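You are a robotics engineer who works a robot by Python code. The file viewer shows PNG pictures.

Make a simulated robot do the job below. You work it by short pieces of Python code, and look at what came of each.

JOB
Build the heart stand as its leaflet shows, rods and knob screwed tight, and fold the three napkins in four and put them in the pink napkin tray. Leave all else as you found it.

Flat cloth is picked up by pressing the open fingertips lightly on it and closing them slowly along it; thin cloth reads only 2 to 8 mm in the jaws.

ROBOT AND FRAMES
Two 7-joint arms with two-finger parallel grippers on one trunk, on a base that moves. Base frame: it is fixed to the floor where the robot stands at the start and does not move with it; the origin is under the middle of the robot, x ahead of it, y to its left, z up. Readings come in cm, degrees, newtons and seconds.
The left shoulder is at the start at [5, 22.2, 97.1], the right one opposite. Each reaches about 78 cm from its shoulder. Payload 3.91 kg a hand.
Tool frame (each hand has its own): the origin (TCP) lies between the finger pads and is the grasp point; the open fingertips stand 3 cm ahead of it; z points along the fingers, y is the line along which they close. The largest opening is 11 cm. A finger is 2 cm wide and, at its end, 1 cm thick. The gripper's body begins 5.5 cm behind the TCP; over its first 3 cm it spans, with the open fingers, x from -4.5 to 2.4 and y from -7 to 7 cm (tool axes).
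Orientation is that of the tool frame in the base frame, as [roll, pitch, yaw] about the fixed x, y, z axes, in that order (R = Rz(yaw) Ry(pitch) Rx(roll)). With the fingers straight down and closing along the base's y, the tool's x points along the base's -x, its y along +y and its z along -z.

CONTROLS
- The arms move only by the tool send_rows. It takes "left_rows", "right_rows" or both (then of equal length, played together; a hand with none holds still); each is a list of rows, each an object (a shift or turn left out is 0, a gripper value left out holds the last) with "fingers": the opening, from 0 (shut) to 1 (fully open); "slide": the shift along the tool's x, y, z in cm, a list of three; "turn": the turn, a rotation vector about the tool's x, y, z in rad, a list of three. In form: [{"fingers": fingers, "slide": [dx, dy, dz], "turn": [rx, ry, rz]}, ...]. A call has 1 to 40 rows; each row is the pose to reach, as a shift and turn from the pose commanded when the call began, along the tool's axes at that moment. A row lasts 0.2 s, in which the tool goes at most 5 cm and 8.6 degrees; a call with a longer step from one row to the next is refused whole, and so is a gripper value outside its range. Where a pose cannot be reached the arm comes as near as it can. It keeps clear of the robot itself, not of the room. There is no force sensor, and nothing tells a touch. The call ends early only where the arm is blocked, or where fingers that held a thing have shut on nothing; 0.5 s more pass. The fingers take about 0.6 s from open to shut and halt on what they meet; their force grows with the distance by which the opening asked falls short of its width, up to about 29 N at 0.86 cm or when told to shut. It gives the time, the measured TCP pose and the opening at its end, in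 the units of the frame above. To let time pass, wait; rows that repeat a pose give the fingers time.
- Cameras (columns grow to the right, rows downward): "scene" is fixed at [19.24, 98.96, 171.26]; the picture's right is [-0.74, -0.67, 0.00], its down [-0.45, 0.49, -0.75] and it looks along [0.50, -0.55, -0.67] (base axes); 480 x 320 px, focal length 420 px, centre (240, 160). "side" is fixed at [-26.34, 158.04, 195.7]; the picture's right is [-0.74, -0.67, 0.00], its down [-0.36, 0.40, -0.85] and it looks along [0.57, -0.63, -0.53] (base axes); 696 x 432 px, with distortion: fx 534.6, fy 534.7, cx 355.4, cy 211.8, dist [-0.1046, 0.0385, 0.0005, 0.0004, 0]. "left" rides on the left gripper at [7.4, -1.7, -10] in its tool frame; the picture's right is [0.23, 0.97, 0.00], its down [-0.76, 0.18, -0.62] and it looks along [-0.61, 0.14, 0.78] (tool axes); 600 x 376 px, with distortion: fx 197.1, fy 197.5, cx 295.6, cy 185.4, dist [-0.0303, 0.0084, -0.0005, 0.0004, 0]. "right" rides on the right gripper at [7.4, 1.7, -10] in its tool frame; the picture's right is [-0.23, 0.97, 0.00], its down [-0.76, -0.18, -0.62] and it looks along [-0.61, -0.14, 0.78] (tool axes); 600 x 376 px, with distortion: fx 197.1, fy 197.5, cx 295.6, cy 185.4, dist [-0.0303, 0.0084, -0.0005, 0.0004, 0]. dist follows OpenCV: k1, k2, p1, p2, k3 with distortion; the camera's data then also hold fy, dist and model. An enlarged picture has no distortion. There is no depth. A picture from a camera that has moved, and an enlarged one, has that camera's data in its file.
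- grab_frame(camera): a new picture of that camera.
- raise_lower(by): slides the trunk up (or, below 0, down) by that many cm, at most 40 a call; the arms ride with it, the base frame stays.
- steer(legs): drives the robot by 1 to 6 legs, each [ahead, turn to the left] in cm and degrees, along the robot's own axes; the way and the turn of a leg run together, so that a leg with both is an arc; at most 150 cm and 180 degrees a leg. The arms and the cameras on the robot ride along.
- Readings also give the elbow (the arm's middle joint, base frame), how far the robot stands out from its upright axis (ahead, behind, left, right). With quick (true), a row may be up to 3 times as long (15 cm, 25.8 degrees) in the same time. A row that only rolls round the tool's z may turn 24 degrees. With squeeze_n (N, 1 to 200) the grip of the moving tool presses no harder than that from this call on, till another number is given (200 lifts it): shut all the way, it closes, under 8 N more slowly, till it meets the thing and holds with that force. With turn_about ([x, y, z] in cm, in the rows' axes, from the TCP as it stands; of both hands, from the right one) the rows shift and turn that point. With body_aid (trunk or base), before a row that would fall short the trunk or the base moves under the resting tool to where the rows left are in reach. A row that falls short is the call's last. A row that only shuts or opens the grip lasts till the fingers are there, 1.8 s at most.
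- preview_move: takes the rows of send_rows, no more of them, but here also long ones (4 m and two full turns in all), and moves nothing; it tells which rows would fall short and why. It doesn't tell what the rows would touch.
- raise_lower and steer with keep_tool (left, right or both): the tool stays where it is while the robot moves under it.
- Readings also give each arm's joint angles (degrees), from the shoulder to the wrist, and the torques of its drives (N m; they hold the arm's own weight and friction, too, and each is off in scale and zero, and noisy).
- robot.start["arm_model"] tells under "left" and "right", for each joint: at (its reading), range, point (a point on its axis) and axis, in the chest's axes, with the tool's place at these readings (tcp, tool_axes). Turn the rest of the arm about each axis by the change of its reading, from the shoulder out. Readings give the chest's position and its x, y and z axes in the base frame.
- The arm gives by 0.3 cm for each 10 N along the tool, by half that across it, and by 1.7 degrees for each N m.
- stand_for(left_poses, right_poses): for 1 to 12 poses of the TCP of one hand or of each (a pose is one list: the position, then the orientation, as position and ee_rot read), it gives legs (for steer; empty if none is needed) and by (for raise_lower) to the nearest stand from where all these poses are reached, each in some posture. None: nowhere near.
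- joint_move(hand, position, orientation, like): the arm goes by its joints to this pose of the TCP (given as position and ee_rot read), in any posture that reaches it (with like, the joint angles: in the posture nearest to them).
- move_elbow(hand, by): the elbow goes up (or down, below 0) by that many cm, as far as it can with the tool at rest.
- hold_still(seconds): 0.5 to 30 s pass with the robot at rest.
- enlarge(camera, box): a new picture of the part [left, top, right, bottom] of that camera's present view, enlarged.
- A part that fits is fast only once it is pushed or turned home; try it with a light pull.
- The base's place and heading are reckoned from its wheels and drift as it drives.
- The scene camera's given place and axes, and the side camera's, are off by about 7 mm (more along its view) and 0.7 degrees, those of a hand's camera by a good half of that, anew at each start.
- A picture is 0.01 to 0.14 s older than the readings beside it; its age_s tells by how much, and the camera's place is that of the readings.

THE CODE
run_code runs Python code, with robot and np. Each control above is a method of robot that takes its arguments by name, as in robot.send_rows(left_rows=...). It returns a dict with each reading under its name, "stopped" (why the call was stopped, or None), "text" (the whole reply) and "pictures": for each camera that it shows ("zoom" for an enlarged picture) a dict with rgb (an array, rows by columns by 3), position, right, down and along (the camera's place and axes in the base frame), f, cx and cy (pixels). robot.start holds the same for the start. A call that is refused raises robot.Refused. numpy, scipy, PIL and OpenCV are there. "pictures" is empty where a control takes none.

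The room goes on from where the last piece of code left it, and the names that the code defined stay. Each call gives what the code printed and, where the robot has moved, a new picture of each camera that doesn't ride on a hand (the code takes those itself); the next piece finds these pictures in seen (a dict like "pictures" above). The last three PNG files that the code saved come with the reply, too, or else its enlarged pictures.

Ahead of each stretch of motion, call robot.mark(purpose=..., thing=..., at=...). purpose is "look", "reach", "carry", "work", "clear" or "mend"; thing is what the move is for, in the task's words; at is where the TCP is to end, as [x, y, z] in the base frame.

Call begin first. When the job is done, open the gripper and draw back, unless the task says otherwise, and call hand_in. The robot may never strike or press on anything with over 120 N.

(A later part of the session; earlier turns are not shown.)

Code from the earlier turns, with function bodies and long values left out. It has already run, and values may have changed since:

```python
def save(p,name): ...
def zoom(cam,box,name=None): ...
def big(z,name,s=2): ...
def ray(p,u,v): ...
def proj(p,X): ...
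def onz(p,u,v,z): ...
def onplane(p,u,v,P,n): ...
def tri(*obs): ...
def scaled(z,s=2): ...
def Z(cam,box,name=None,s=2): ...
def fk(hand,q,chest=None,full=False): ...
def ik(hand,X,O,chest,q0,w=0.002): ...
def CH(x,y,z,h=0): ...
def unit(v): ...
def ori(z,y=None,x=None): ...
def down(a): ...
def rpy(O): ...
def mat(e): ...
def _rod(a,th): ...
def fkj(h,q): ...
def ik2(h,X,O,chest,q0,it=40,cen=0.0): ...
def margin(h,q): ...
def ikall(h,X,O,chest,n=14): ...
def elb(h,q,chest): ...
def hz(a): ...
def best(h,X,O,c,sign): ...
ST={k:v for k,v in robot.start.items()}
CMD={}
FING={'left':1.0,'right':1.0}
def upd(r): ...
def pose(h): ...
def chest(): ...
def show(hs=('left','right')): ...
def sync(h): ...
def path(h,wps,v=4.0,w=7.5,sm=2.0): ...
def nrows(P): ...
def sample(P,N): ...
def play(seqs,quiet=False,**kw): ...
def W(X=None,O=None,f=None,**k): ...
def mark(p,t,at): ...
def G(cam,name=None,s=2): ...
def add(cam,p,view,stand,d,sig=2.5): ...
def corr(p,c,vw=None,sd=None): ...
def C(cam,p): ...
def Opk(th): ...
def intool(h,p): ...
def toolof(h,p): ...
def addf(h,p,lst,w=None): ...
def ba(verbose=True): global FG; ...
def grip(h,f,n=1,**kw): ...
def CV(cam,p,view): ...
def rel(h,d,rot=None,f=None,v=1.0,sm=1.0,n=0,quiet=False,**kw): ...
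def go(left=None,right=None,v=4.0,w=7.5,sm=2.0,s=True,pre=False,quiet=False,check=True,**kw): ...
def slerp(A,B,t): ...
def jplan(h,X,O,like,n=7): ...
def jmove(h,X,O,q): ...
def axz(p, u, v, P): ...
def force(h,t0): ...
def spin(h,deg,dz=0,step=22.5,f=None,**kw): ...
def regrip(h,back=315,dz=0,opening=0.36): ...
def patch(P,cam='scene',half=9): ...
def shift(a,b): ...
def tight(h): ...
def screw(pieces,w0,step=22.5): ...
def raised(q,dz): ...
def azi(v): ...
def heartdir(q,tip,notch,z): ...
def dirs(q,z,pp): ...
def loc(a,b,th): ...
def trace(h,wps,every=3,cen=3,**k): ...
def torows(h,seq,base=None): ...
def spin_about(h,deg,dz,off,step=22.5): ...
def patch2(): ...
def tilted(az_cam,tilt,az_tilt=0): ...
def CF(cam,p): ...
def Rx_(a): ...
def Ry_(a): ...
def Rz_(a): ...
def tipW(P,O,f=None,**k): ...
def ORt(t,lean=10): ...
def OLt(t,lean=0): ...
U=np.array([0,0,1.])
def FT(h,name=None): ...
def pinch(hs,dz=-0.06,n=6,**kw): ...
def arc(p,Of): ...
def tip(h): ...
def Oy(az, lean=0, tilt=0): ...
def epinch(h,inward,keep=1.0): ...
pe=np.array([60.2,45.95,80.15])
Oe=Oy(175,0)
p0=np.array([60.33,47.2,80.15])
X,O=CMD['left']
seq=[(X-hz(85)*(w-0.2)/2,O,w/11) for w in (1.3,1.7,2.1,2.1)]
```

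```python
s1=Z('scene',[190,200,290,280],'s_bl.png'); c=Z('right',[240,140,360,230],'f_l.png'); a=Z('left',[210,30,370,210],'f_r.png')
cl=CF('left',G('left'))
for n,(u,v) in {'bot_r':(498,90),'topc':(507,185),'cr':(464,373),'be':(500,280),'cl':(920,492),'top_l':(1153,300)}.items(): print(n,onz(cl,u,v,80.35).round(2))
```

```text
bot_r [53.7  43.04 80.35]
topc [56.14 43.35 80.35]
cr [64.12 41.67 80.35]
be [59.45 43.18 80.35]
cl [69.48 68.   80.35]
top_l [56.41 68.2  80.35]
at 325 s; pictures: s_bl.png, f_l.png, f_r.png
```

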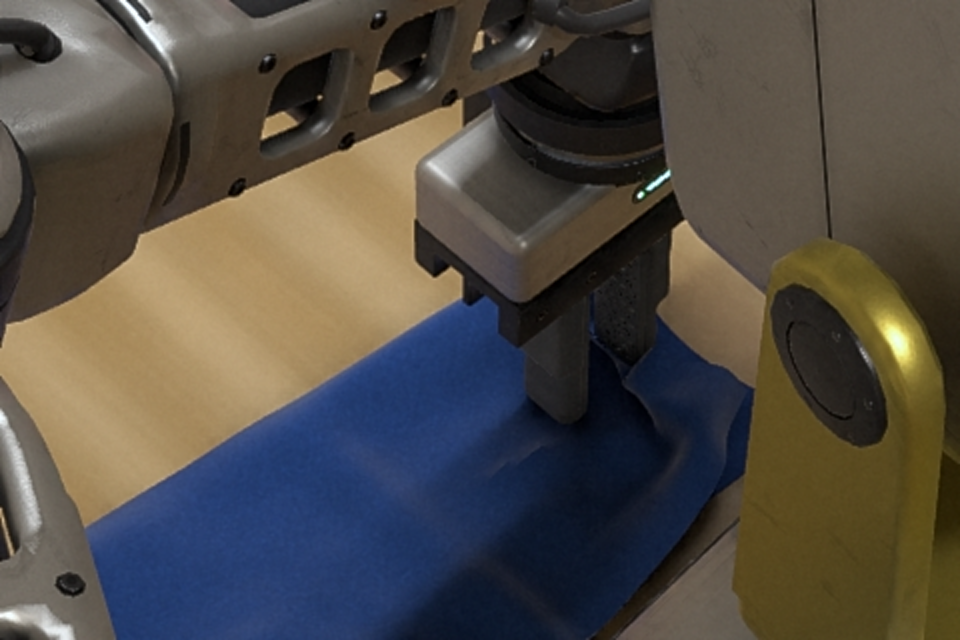

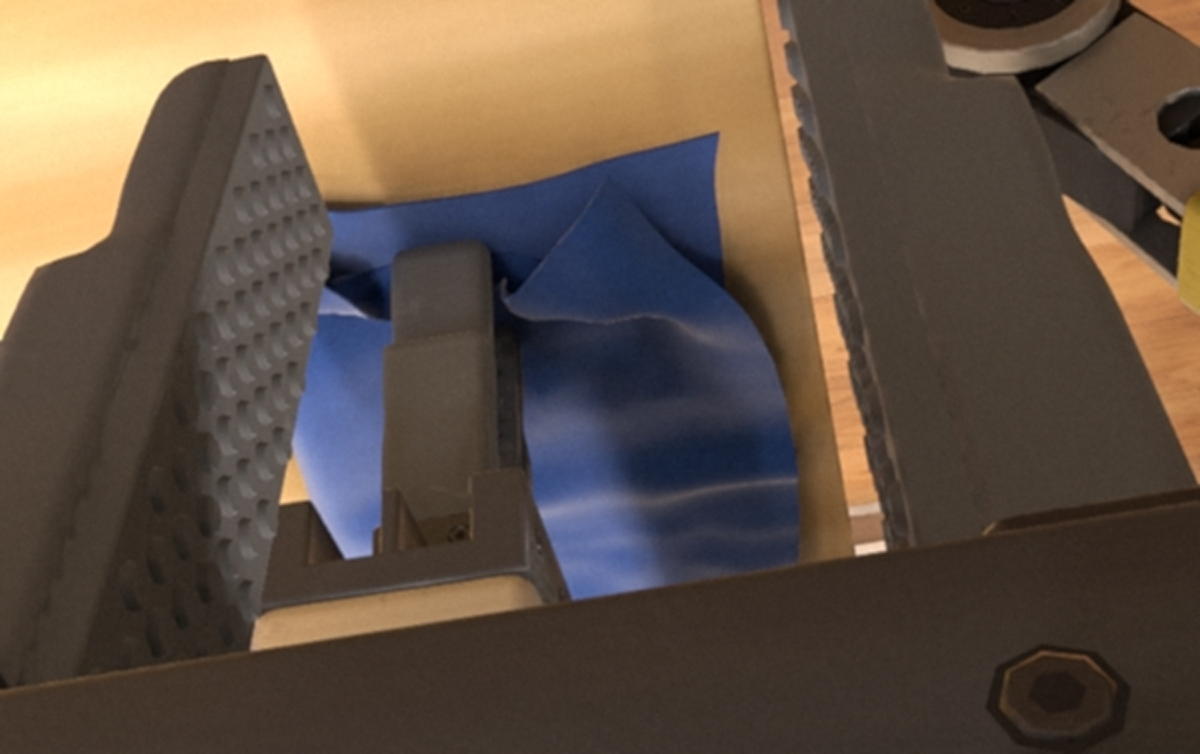

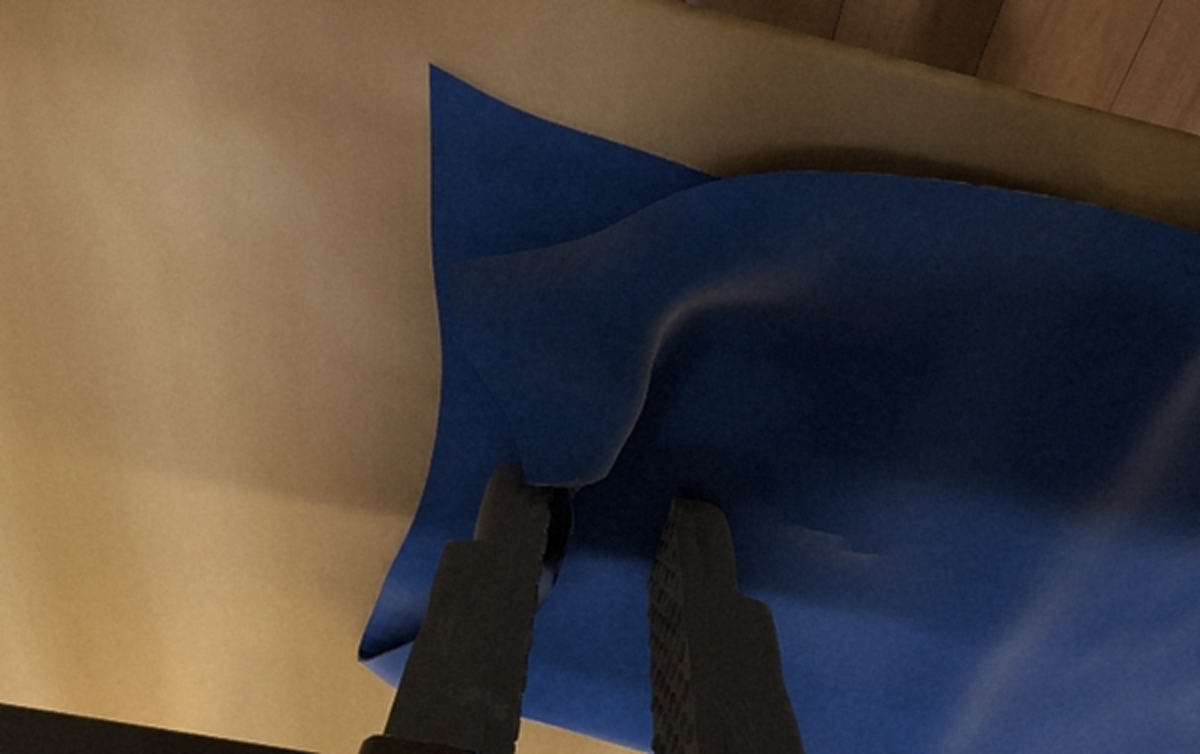

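```python
go(left=[tipW([60.3,46.1,81.2],Oe,v=1.2),tipW([60.2,45.3,82.8],Oy(175,-4),0.33,v=1.5)],sm=1,s=False)
s1=Z('scene',[190,200,290,280],'s_bl.png'); c=Z('right',[240,140,360,230],'f_l.png'); a=Z('left',[200,30,380,210],'f_r.png')
```

```text
Traceback (most recent call last):
  File "code125", line 1, in <module>
    go(left=[tipW([60.3,46.1,81.2],Oe,v=1.2),tipW([60.2,45.3,82.8],Oy(175,-4),0.33,v=1.5)],sm=1,s=False)
    ~~^^^^^^^^^^^^^^^^^^^^^^^^^^^^^^^^^^^^^^^^^^^^^^^^^^^^^^^^^^^^^^^^^^^^^^^^^^^^^^^^^^^^^^^^^^^^^^^^^^
  File "code32", line 15, in go
    if not ok: raise RuntimeError('preview: '+r['text'])
               ^^^^^^^^^^^^^^^^^^^^^^^^^^^^^^^^^^^^^^^^^
RuntimeError: preview: left hand would fall short: row 4 (row 4: joint 2 at its end (1 is at the shoulder); short by 0.5 cm and 1.0 degrees; no clear posture reaches the last pose from here; it does with the tool turned by [-15.0, 1.0, 0.0] degrees about the base axes; with body_aid the robot looks for a place from which the rows are in reach)
at 325 s; pictures: scene, side
```

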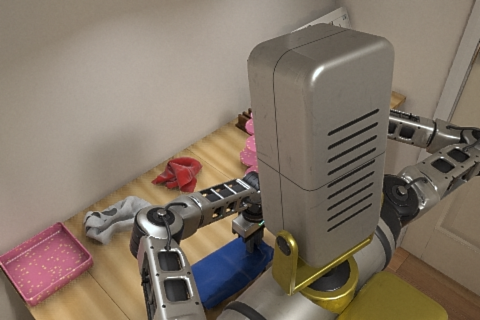

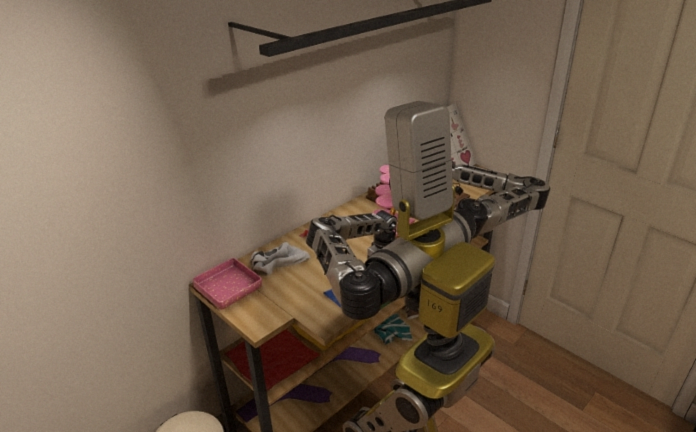

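```python
go(left=[tipW([60.3,46.1,81.2],Oe,v=1.2),tipW([60.2,45.8,82.6],Oe,0.33,v=1.5)],sm=1,s=False)
s1=Z('scene',[190,200,290,280],'s_bl.png'); c=Z('right',[240,140,360,230],'f_l.png'); a=Z('left',[200,30,380,210],'f_r.png')
```

```text
left [60.27, 45.8, 85.47] [179.9, 0.1, 175.2] w 3.6 q [88.6, -22.9, -108.0, 69.8, -85.2, 73.3, -90.8] tq [11.38, 0.01, 4.15, -1.83, 0.0, -0.02, -0.06] elb [60.1, 73.5, 112.6]
t 325.9 stopped None base [28.1, 65.42, -1.7] chest [28.24, 65.56, 113.93]
left err [ 0.07  0.   -0.13] [ 0.09 -0.11  0.2 ]
at 326 s; pictures: scene, side, s_bl.png, f_l.png, f_r.png
```

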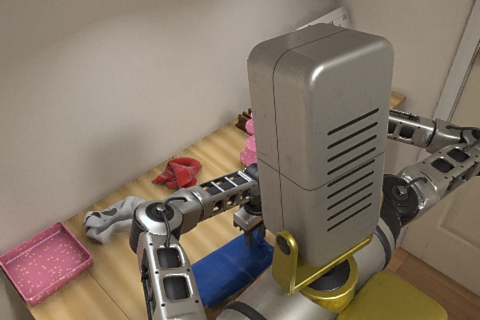

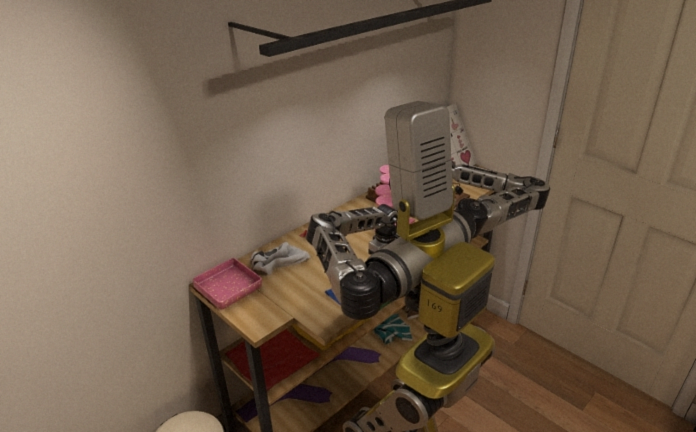

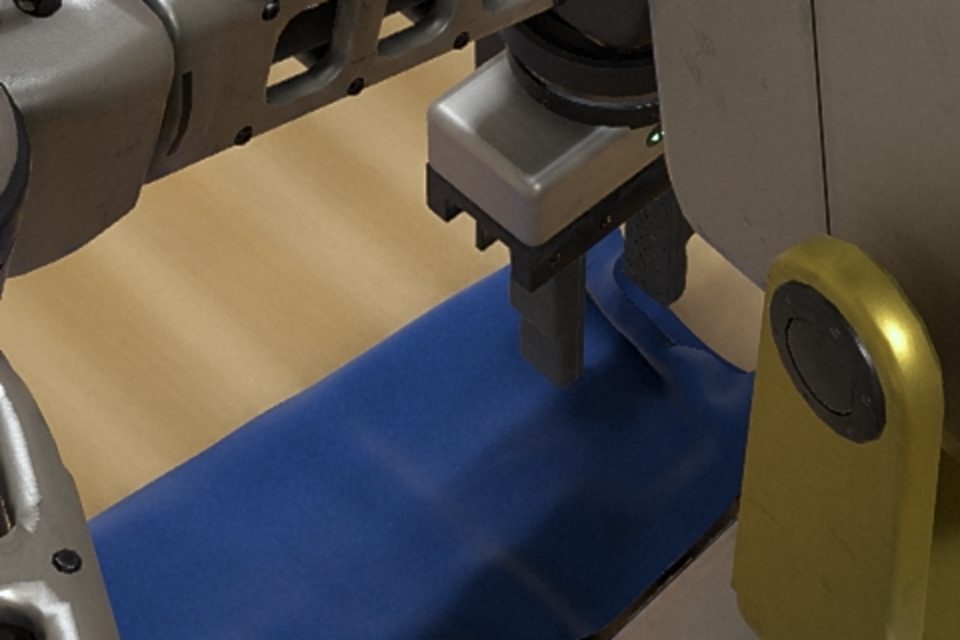

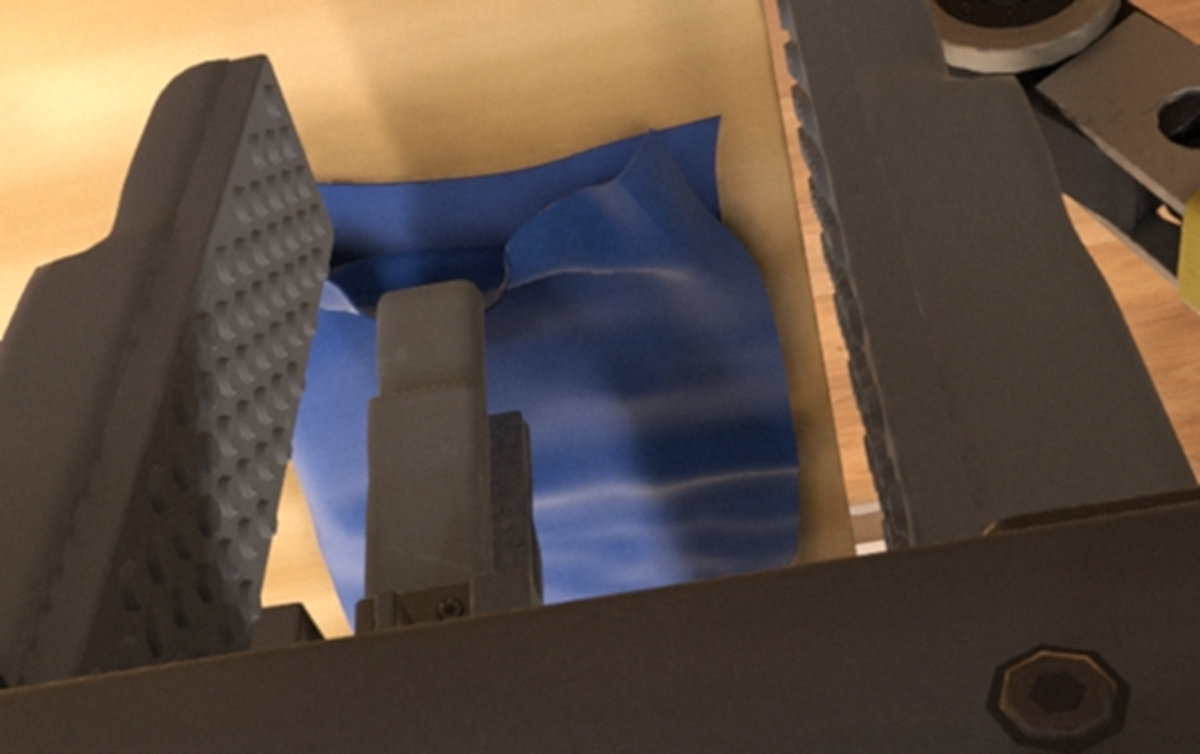

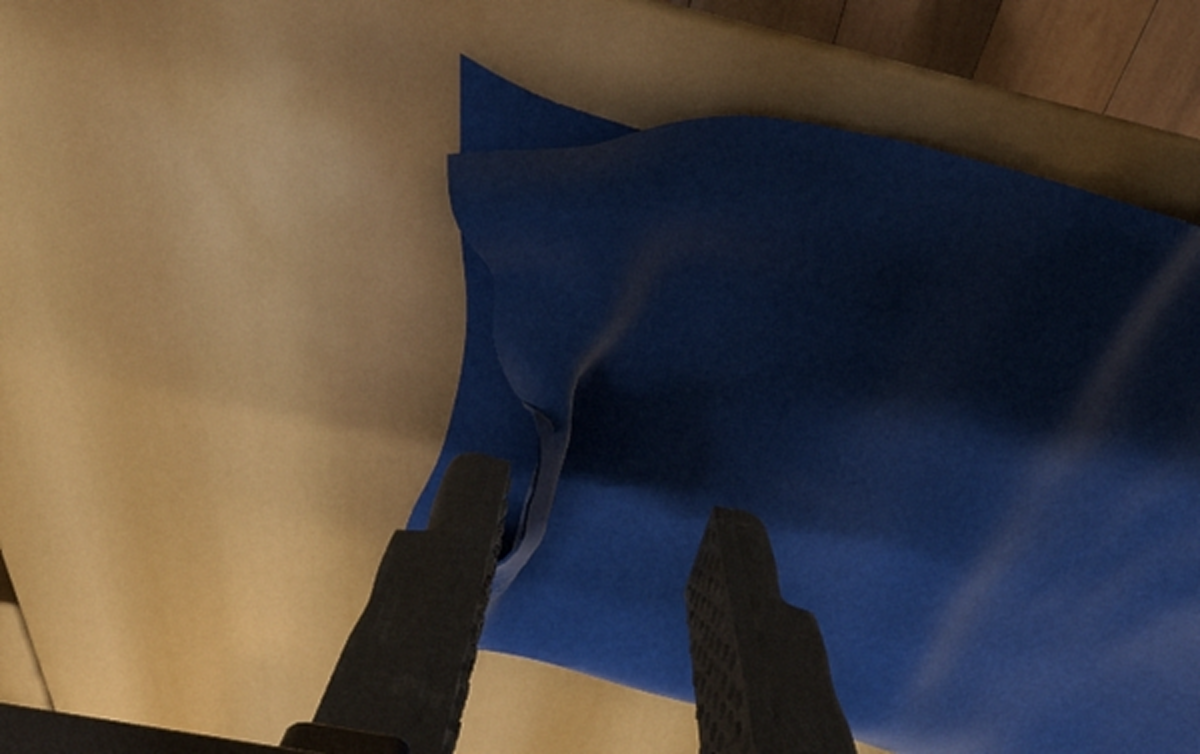

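```python
p0=np.array([60.1,45.65,80.15])
mark('work','blue napkin, pinch both layers',p0+3*U)
go(left=[tipW(p0+1.0*U,Oe,0.29,v=1.2),tipW(p0-0.2*U,Oe,v=0.5)],sm=1,s=False)
def eclose(h,inward,w1,keep=1.0,step=0.35):
    X,O=CMD[h]; w0=ST[h+'_grip_width']; lo=max(w1,1.25); n=max(1,int(round((w0-lo)/step))); ws=list(np.linspace(w0,lo,n+1)[1:])
    seq=[(X+np.array(inward)*keep*(w0-w)/2,O,w/11.0) for w in ws]
    if w1<1.2: seq+=[(X+np.array(inward)*keep*(w0-w)/2,O,0.0) for w in (0.75,0.3,0.3)]
    else: seq+=[seq[-1]]
    r=upd(robot.send_rows(**{h+'_rows':torows(h,seq)})); FING[h]=seq[-1][2]; CMD[h]=(seq[-1][0],O); show([h]); return r
b0=FT('left','f_l.png')
eclose('left',hz(85),1.4)
b=FT('left','f_r.png'); c=Z('right',[240,140,360,230],'s_bl.png')
```

```text
left [60.1, 45.65, 83.19] [-180.0, 0.1, 175.3] w 3.18 q [84.0, -23.3, -108.3, 67.8, -89.3, 73.2, -91.1] tq [8.48, -0.52, 1.62, -1.55, -0.36, -0.66, -0.05] elb [59.9, 73.3, 110.5]
t 327.1 stopped None base [28.1, 65.42, -1.7] chest [28.19, 65.59, 113.89]
left err [0.   0.   0.24] [-0.01 -0.1   0.3 ]
left [60.15, 46.33, 83.2] [-179.6, 0.2, 175.1] w 1.41 q [84.4, -21.6, -108.3, 70.3, -89.6, 72.6, -90.4] tq [9.42, 0.98, 1.39, -2.02, 0.01, 0.68, -0.11] elb [60.3, 74.1, 110.6]
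t 328.4 stopped None base [28.1, 65.42, -1.7] chest [28.19, 65.56, 113.88]
at 328 s; pictures: scene, side, f_l.png, f_r.png, s_bl.png
```

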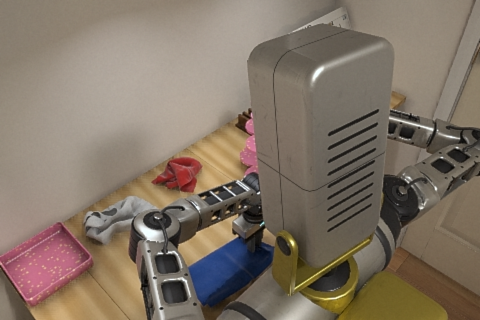

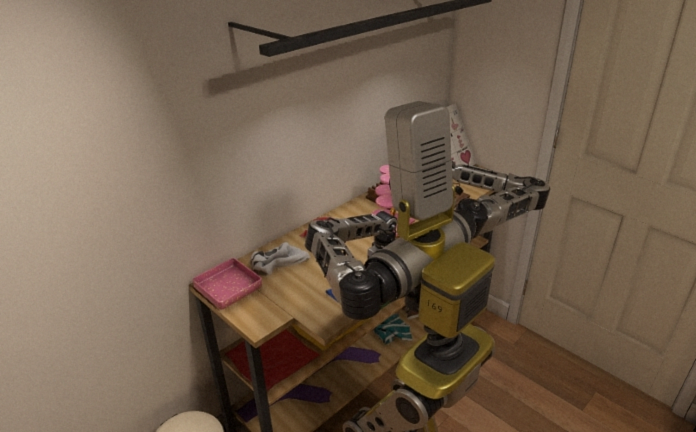

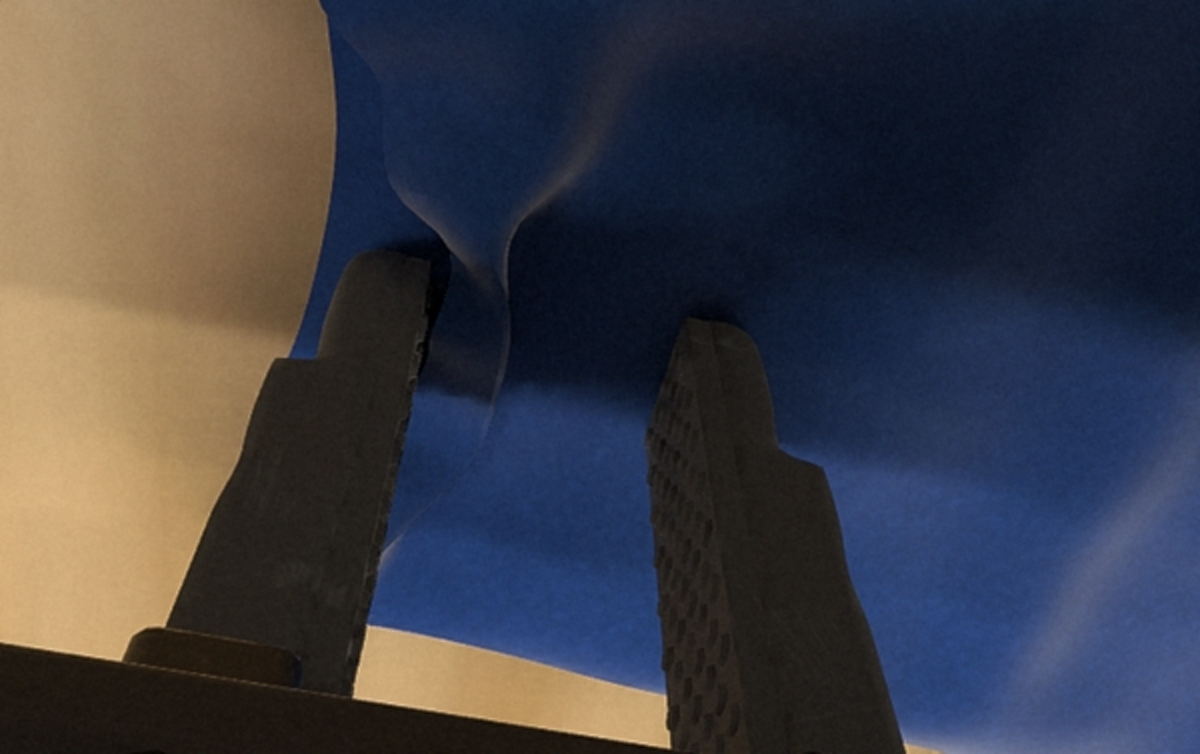

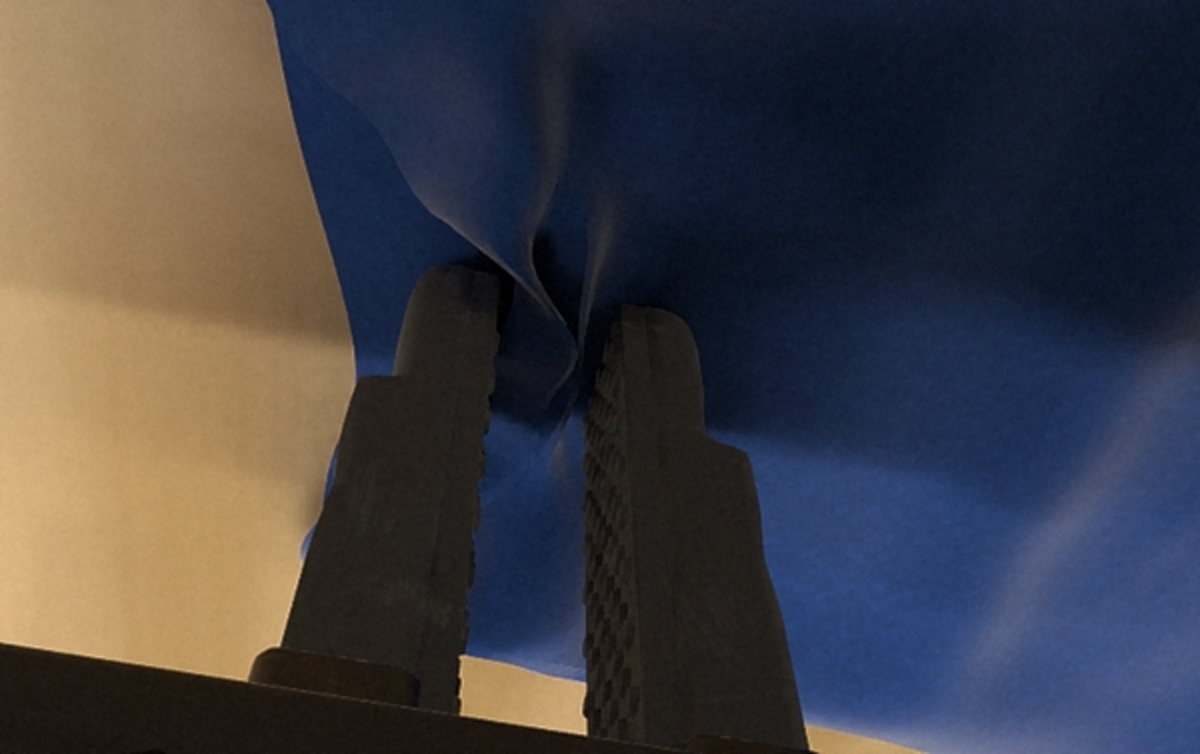

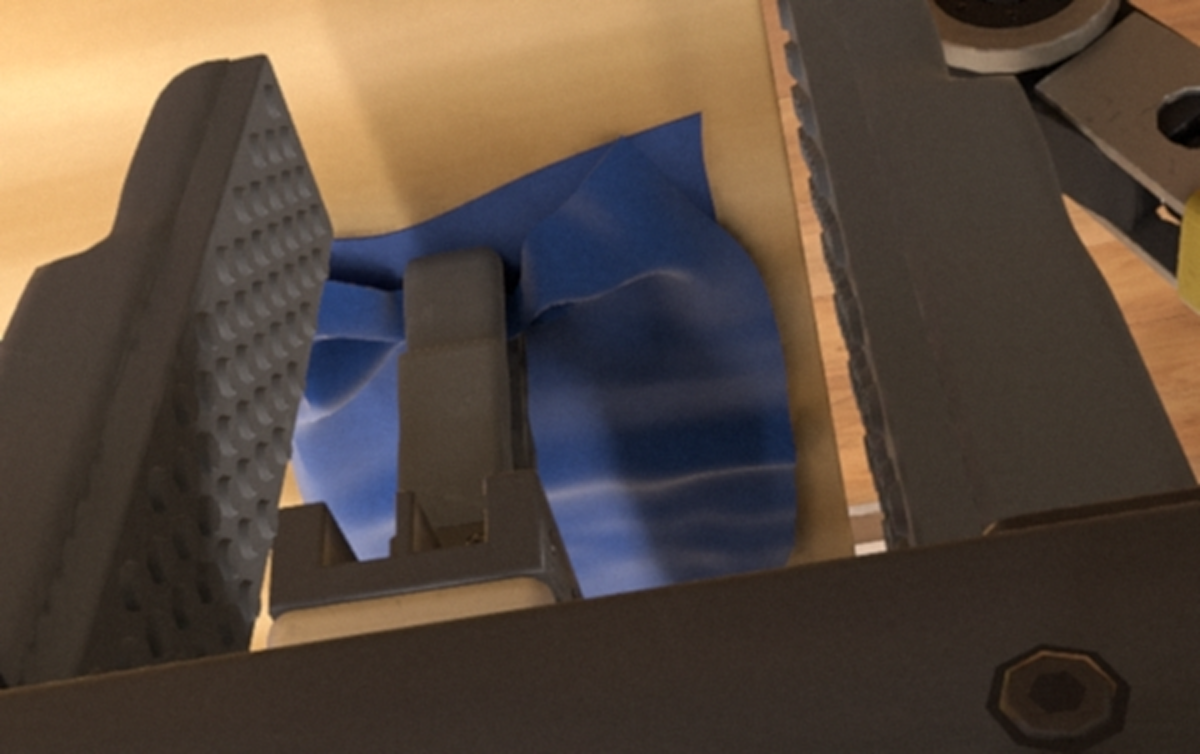

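```python
X,O=CMD['left']; seq=[(X+hz(85)*d,O,0.0) for d in (0.45,0.7,0.7)]
upd(robot.send_rows(left_rows=torows('left',seq))); CMD['left']=seq[-1][:2]; FING['left']=0; show(['left'])
b=FT('left','f_r.png'); c=Z('right',[240,140,360,230],'s_bl.png')
```

```text
left [60.24, 47.06, 83.2] [180.0, 0.3, 175.1] w 0.87 q [84.8, -20.4, -108.6, 72.1, -89.9, 72.6, -89.8] tq [9.74, 1.02, 1.29, -1.29, 0.07, 0.58, -0.05] elb [60.6, 74.6, 110.8]
t 329.1 stopped None base [28.1, 65.42, -1.7] chest [28.2, 65.57, 113.88]
at 329 s; pictures: scene, side, f_r.png, s_bl.png
```

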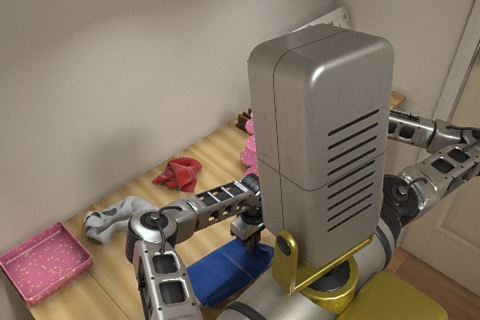

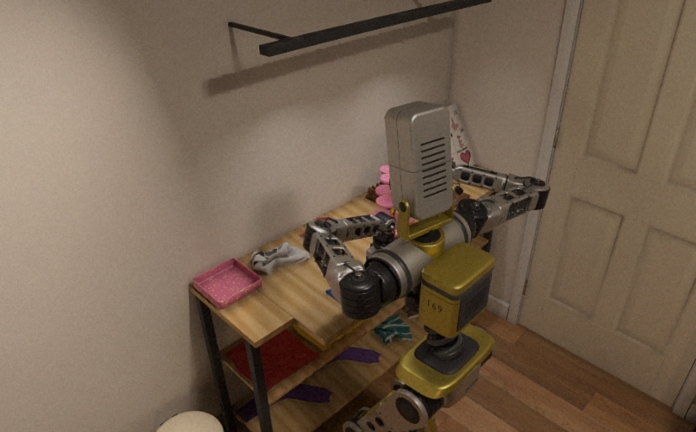

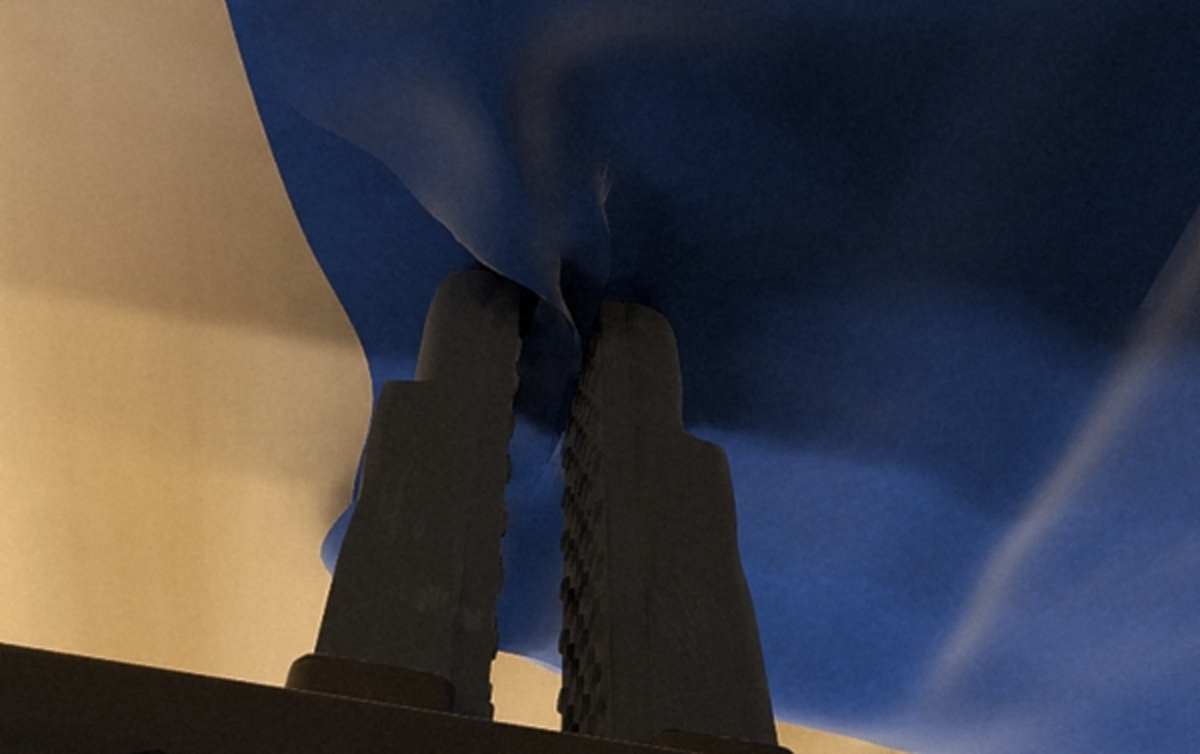

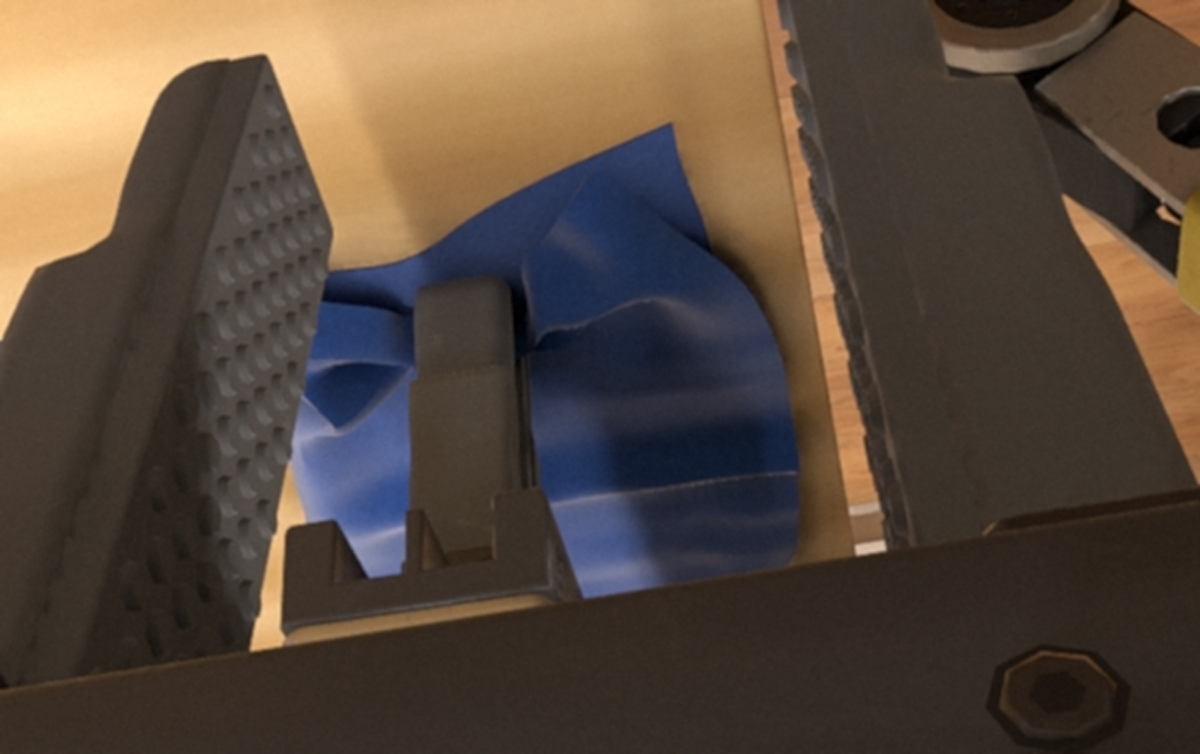

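```python
mark('work','blue napkin, second fold',[62.7,66,84])
go(left=[tipW([60.3,47.5,82.8],Oy(175,2),v=1.2)],sm=1,s=False)
b=FT('left','f_r.png'); s1=Z('scene',[190,200,290,280],'s_bl.png'); c=Z('right',[240,140,360,230],'f_l.png')
```

```text
left [60.37, 47.57, 85.65] [-178.4, -0.2, 175.1] w 0.87 q [87.6, -17.5, -105.8, 76.4, -88.5, 73.2, -89.1] tq [12.29, 0.7, 4.73, -1.28, 0.07, 0.0, -0.11] elb [61.3, 76.0, 112.1]
t 330.3 stopped None base [28.1, 65.42, -1.7] chest [28.24, 65.56, 113.87]
left err [ 0.06 -0.03 -0.15] [0.42 0.16 0.1 ]
at 330 s; pictures: scene, side, f_r.png, s_bl.png, f_l.png
```

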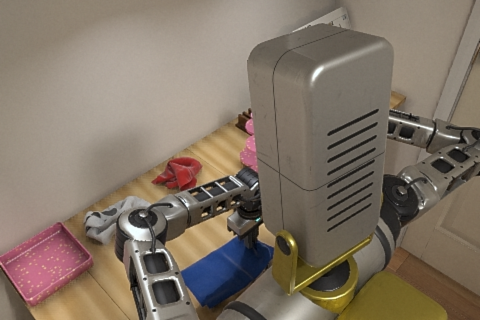

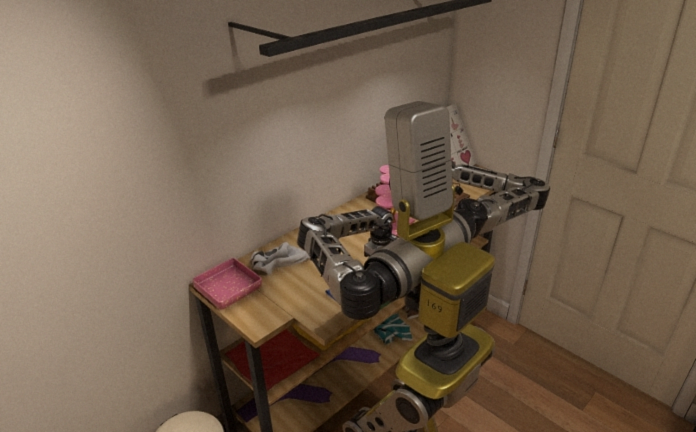

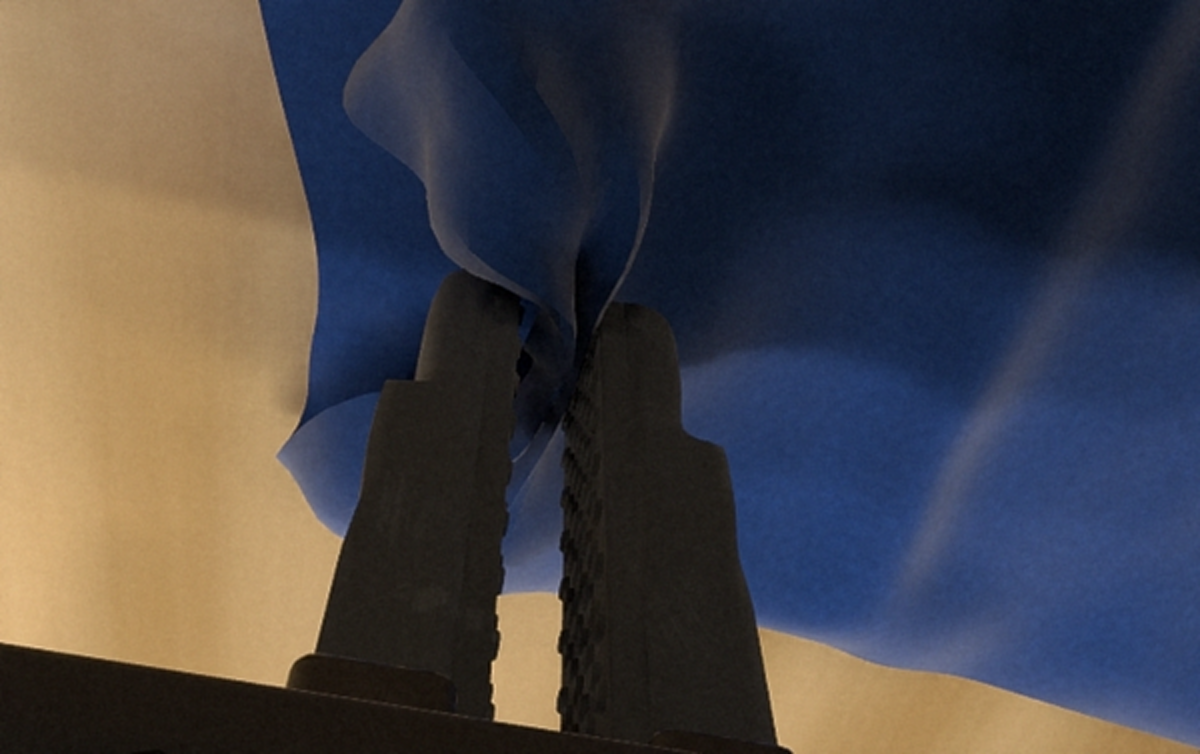

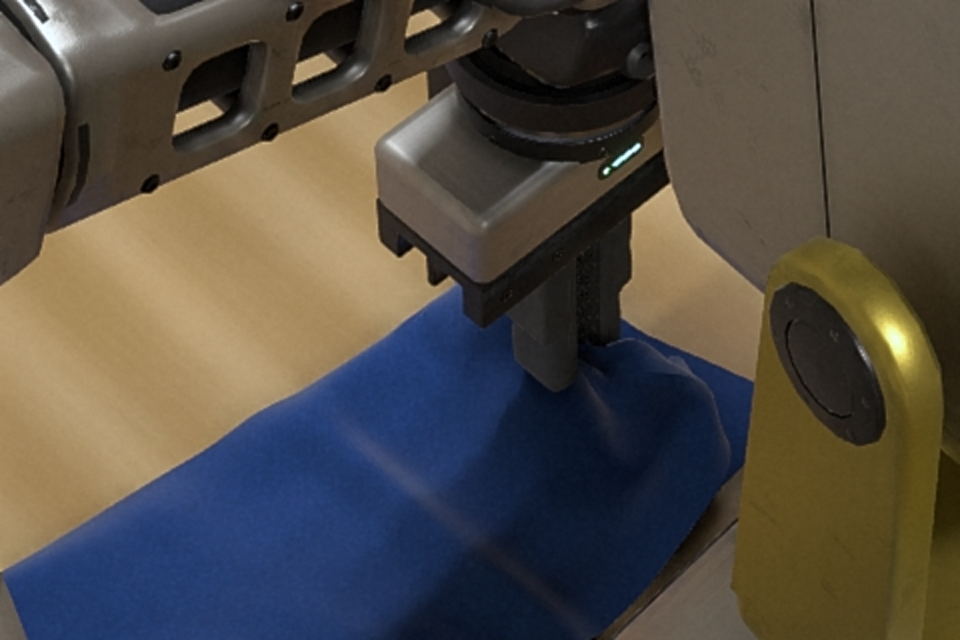

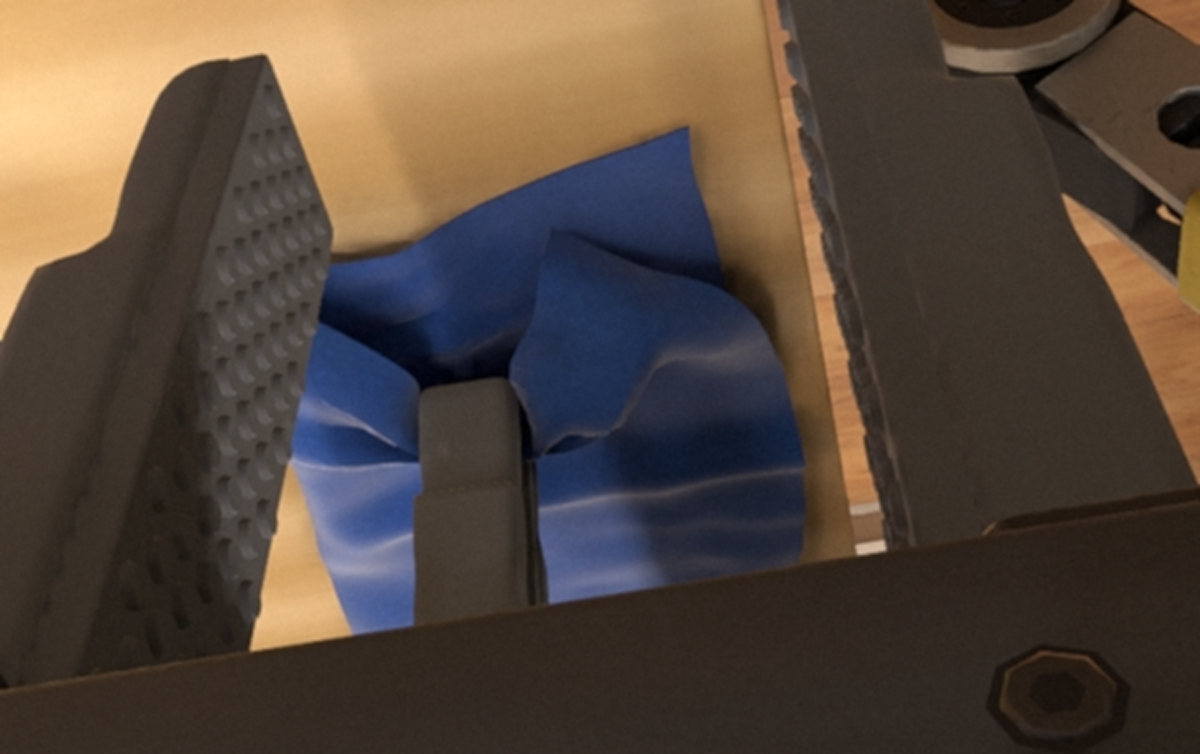

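```python
mark('mend','blue napkin, set the edge back and smooth it',[60.2,46,84])
go(left=[tipW([60.2,47.0,80.75],Oe,v=1.5)],sm=1,s=False)
go(left=[tipW([60.2,46.6,80.8],Oe,0.3,n=2),tipW([60.2,47.0,83.5],Oe,v=2)],sm=1,s=False)
a=G('left','f_r.png'); s1=Z('scene',[190,200,290,280],'s_bl.png'); c=Z('right',[240,140,360,230],'f_l.png')
```

```text
left [60.25, 47.01, 83.63] [179.9, -0.2, 175.2] w 0.87 q [85.2, -20.4, -108.0, 72.0, -89.1, 73.2, -90.1] tq [11.66, -0.16, 4.13, -1.59, 0.05, 0.07, -0.07] elb [60.6, 74.6, 111.0]
t 331.2 stopped None base [28.1, 65.42, -1.7] chest [28.24, 65.55, 113.87]
left err [ 0.05  0.01 -0.12] [0.12 0.19 0.2 ]
left [60.24, 47.01, 86.34] [179.9, -0.1, 175.2] w 3.42 q [88.2, -19.7, -105.3, 74.1, -87.5, 75.5, -89.4] tq [11.72, 0.19, 4.54, -1.81, 0.07, 0.06, -0.12] elb [60.9, 74.9, 112.5]
t 332.9 stopped None base [28.1, 65.42, -1.7] chest [28.24, 65.56, 113.87]
left err [ 0.04  0.01 -0.16] [0.11 0.09 0.2 ]
at 333 s; pictures: scene, side, f_r.png, s_bl.png, f_l.png
```

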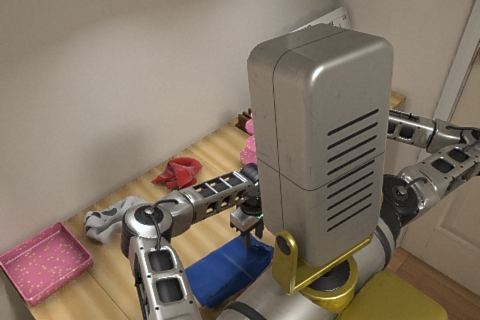

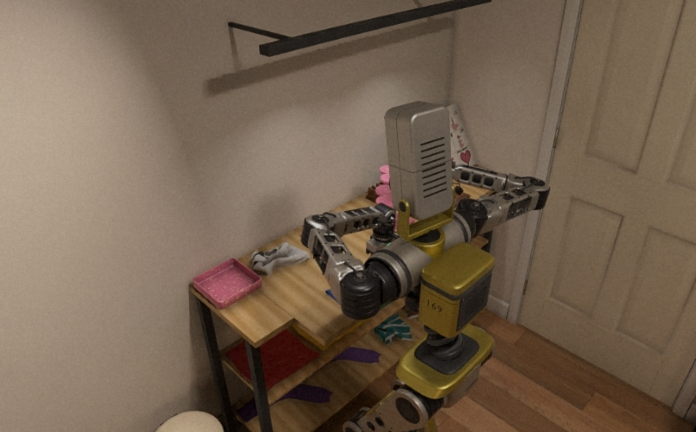

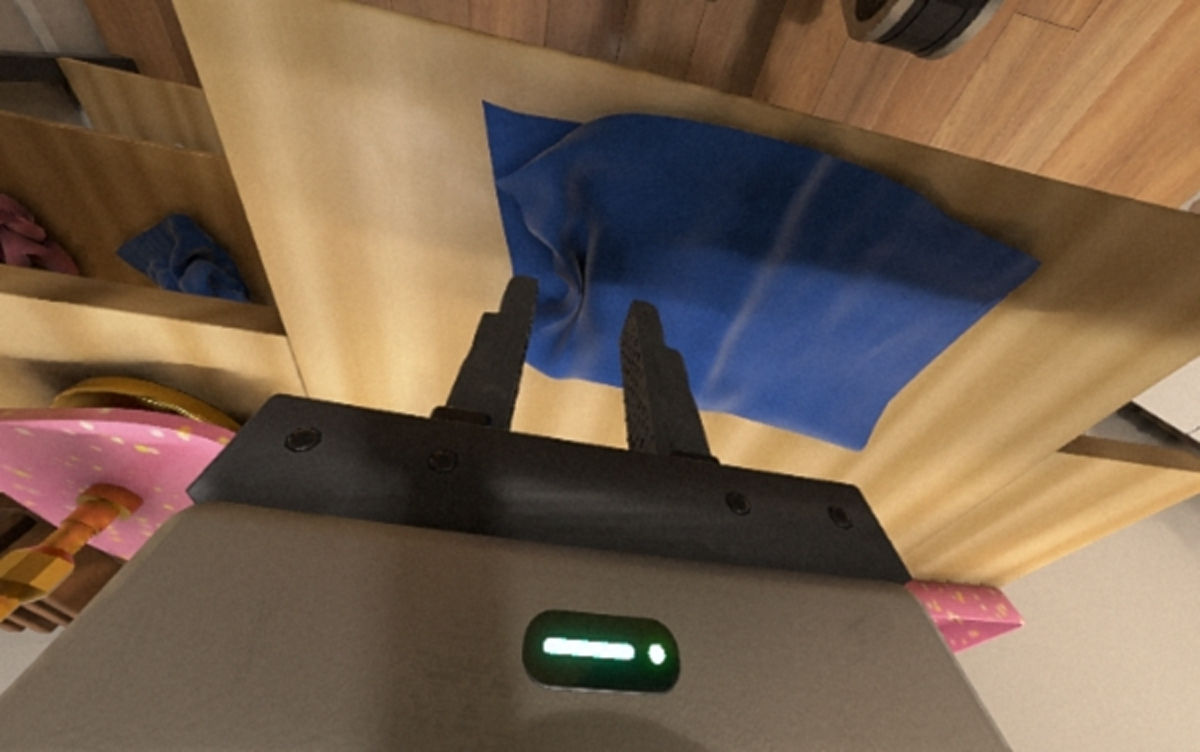

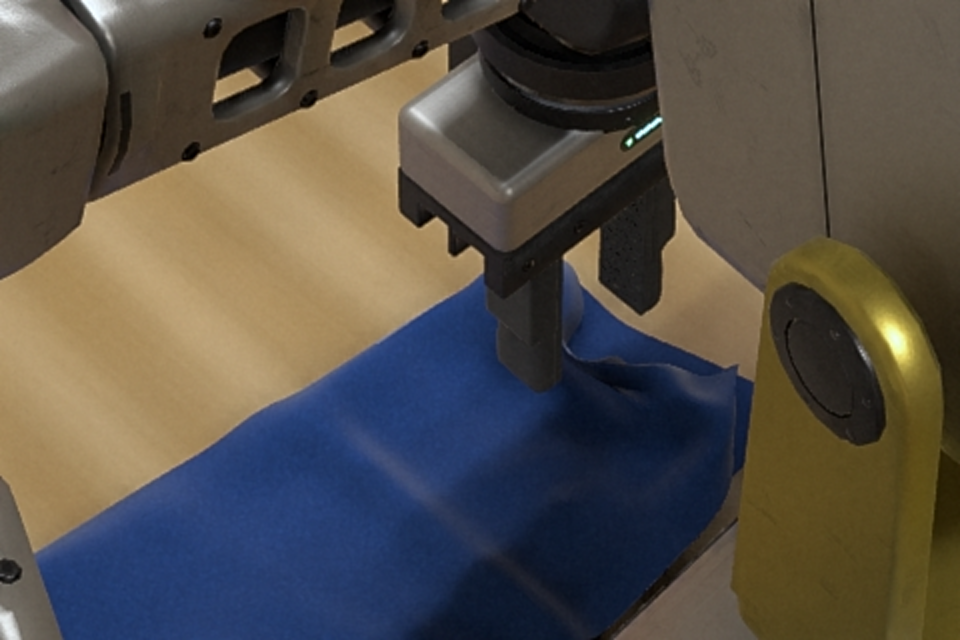

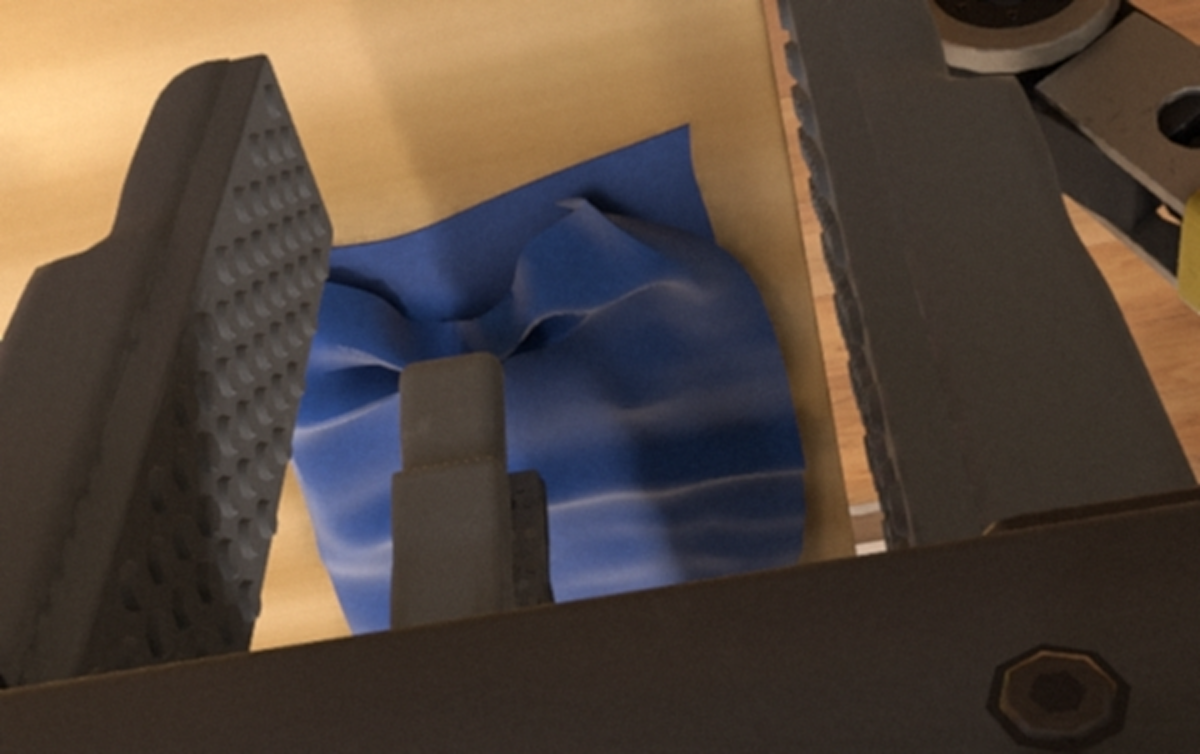

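```python
O4=Oy(175,4); yin=O4[:,1]*np.sign(O4[1,1]); print(yin)
p0=np.array([59.8,49.6,80.15+0.08])
mark('mend','blue napkin, smooth the pleat',p0+3*U)
go(left=[tipW(p0+[0,0,1.5],O4,0.13,v=2),tipW(p0-0.12*U,O4,v=0.7)],sm=1,s=False)
X,O=CMD['left']; w0=ST['left_grip_width']; seq=[(X-yin*(w-w0)/2,O,w/11) for w in list(np.linspace(w0+0.7,7.6,9))+[7.6]]
print(robot.preview_move(left_rows=torows('left',seq))['text'][:200])
upd(robot.send_rows(left_rows=torows('left',seq))); CMD['left']=seq[-1][:2]; FING['left']=seq[-1][2]; show(['left'])
a=G('left','f_r.png'); s1=Z('scene',[190,200,290,280],'s_bl.png'); c=Z('right',[240,140,360,230],'f_l.png')
```

```text
[ 0.09  0.99 -0.07]
left [59.78, 49.82, 83.29] [-176.3, -0.1, 175.2] w 1.41 q [85.7, -12.6, -108.5, 83.4, -92.4, 68.5, -85.9] tq [9.44, 0.69, 2.41, -1.75, -0.21, -0.32, -0.13] elb [62.2, 78.4, 111.1]
t 334.1 stopped None base [28.1, 65.42, -1.7] chest [28.19, 65.59, 113.89]
left err [-0.04  0.01  0.19] [0.31 0.07 0.2 ]
every row is in reach
left [59.6, 46.8, 83.44] [-176.9, -0.1, 175.2] w 7.62 q [84.6, -18.7, -107.6, 75.3, -91.0, 70.3, -88.1] tq [9.83, -1.3, 3.17, -0.88, 0.07, -1.01, -0.03] elb [61.0, 75.4, 110.7]
t 336.3 stopped None base [28.1, 65.42, -1.7] chest [28.21, 65.59, 113.88]
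at 336 s; pictures: scene, side, f_r.png, s_bl.png, f_l.png
```

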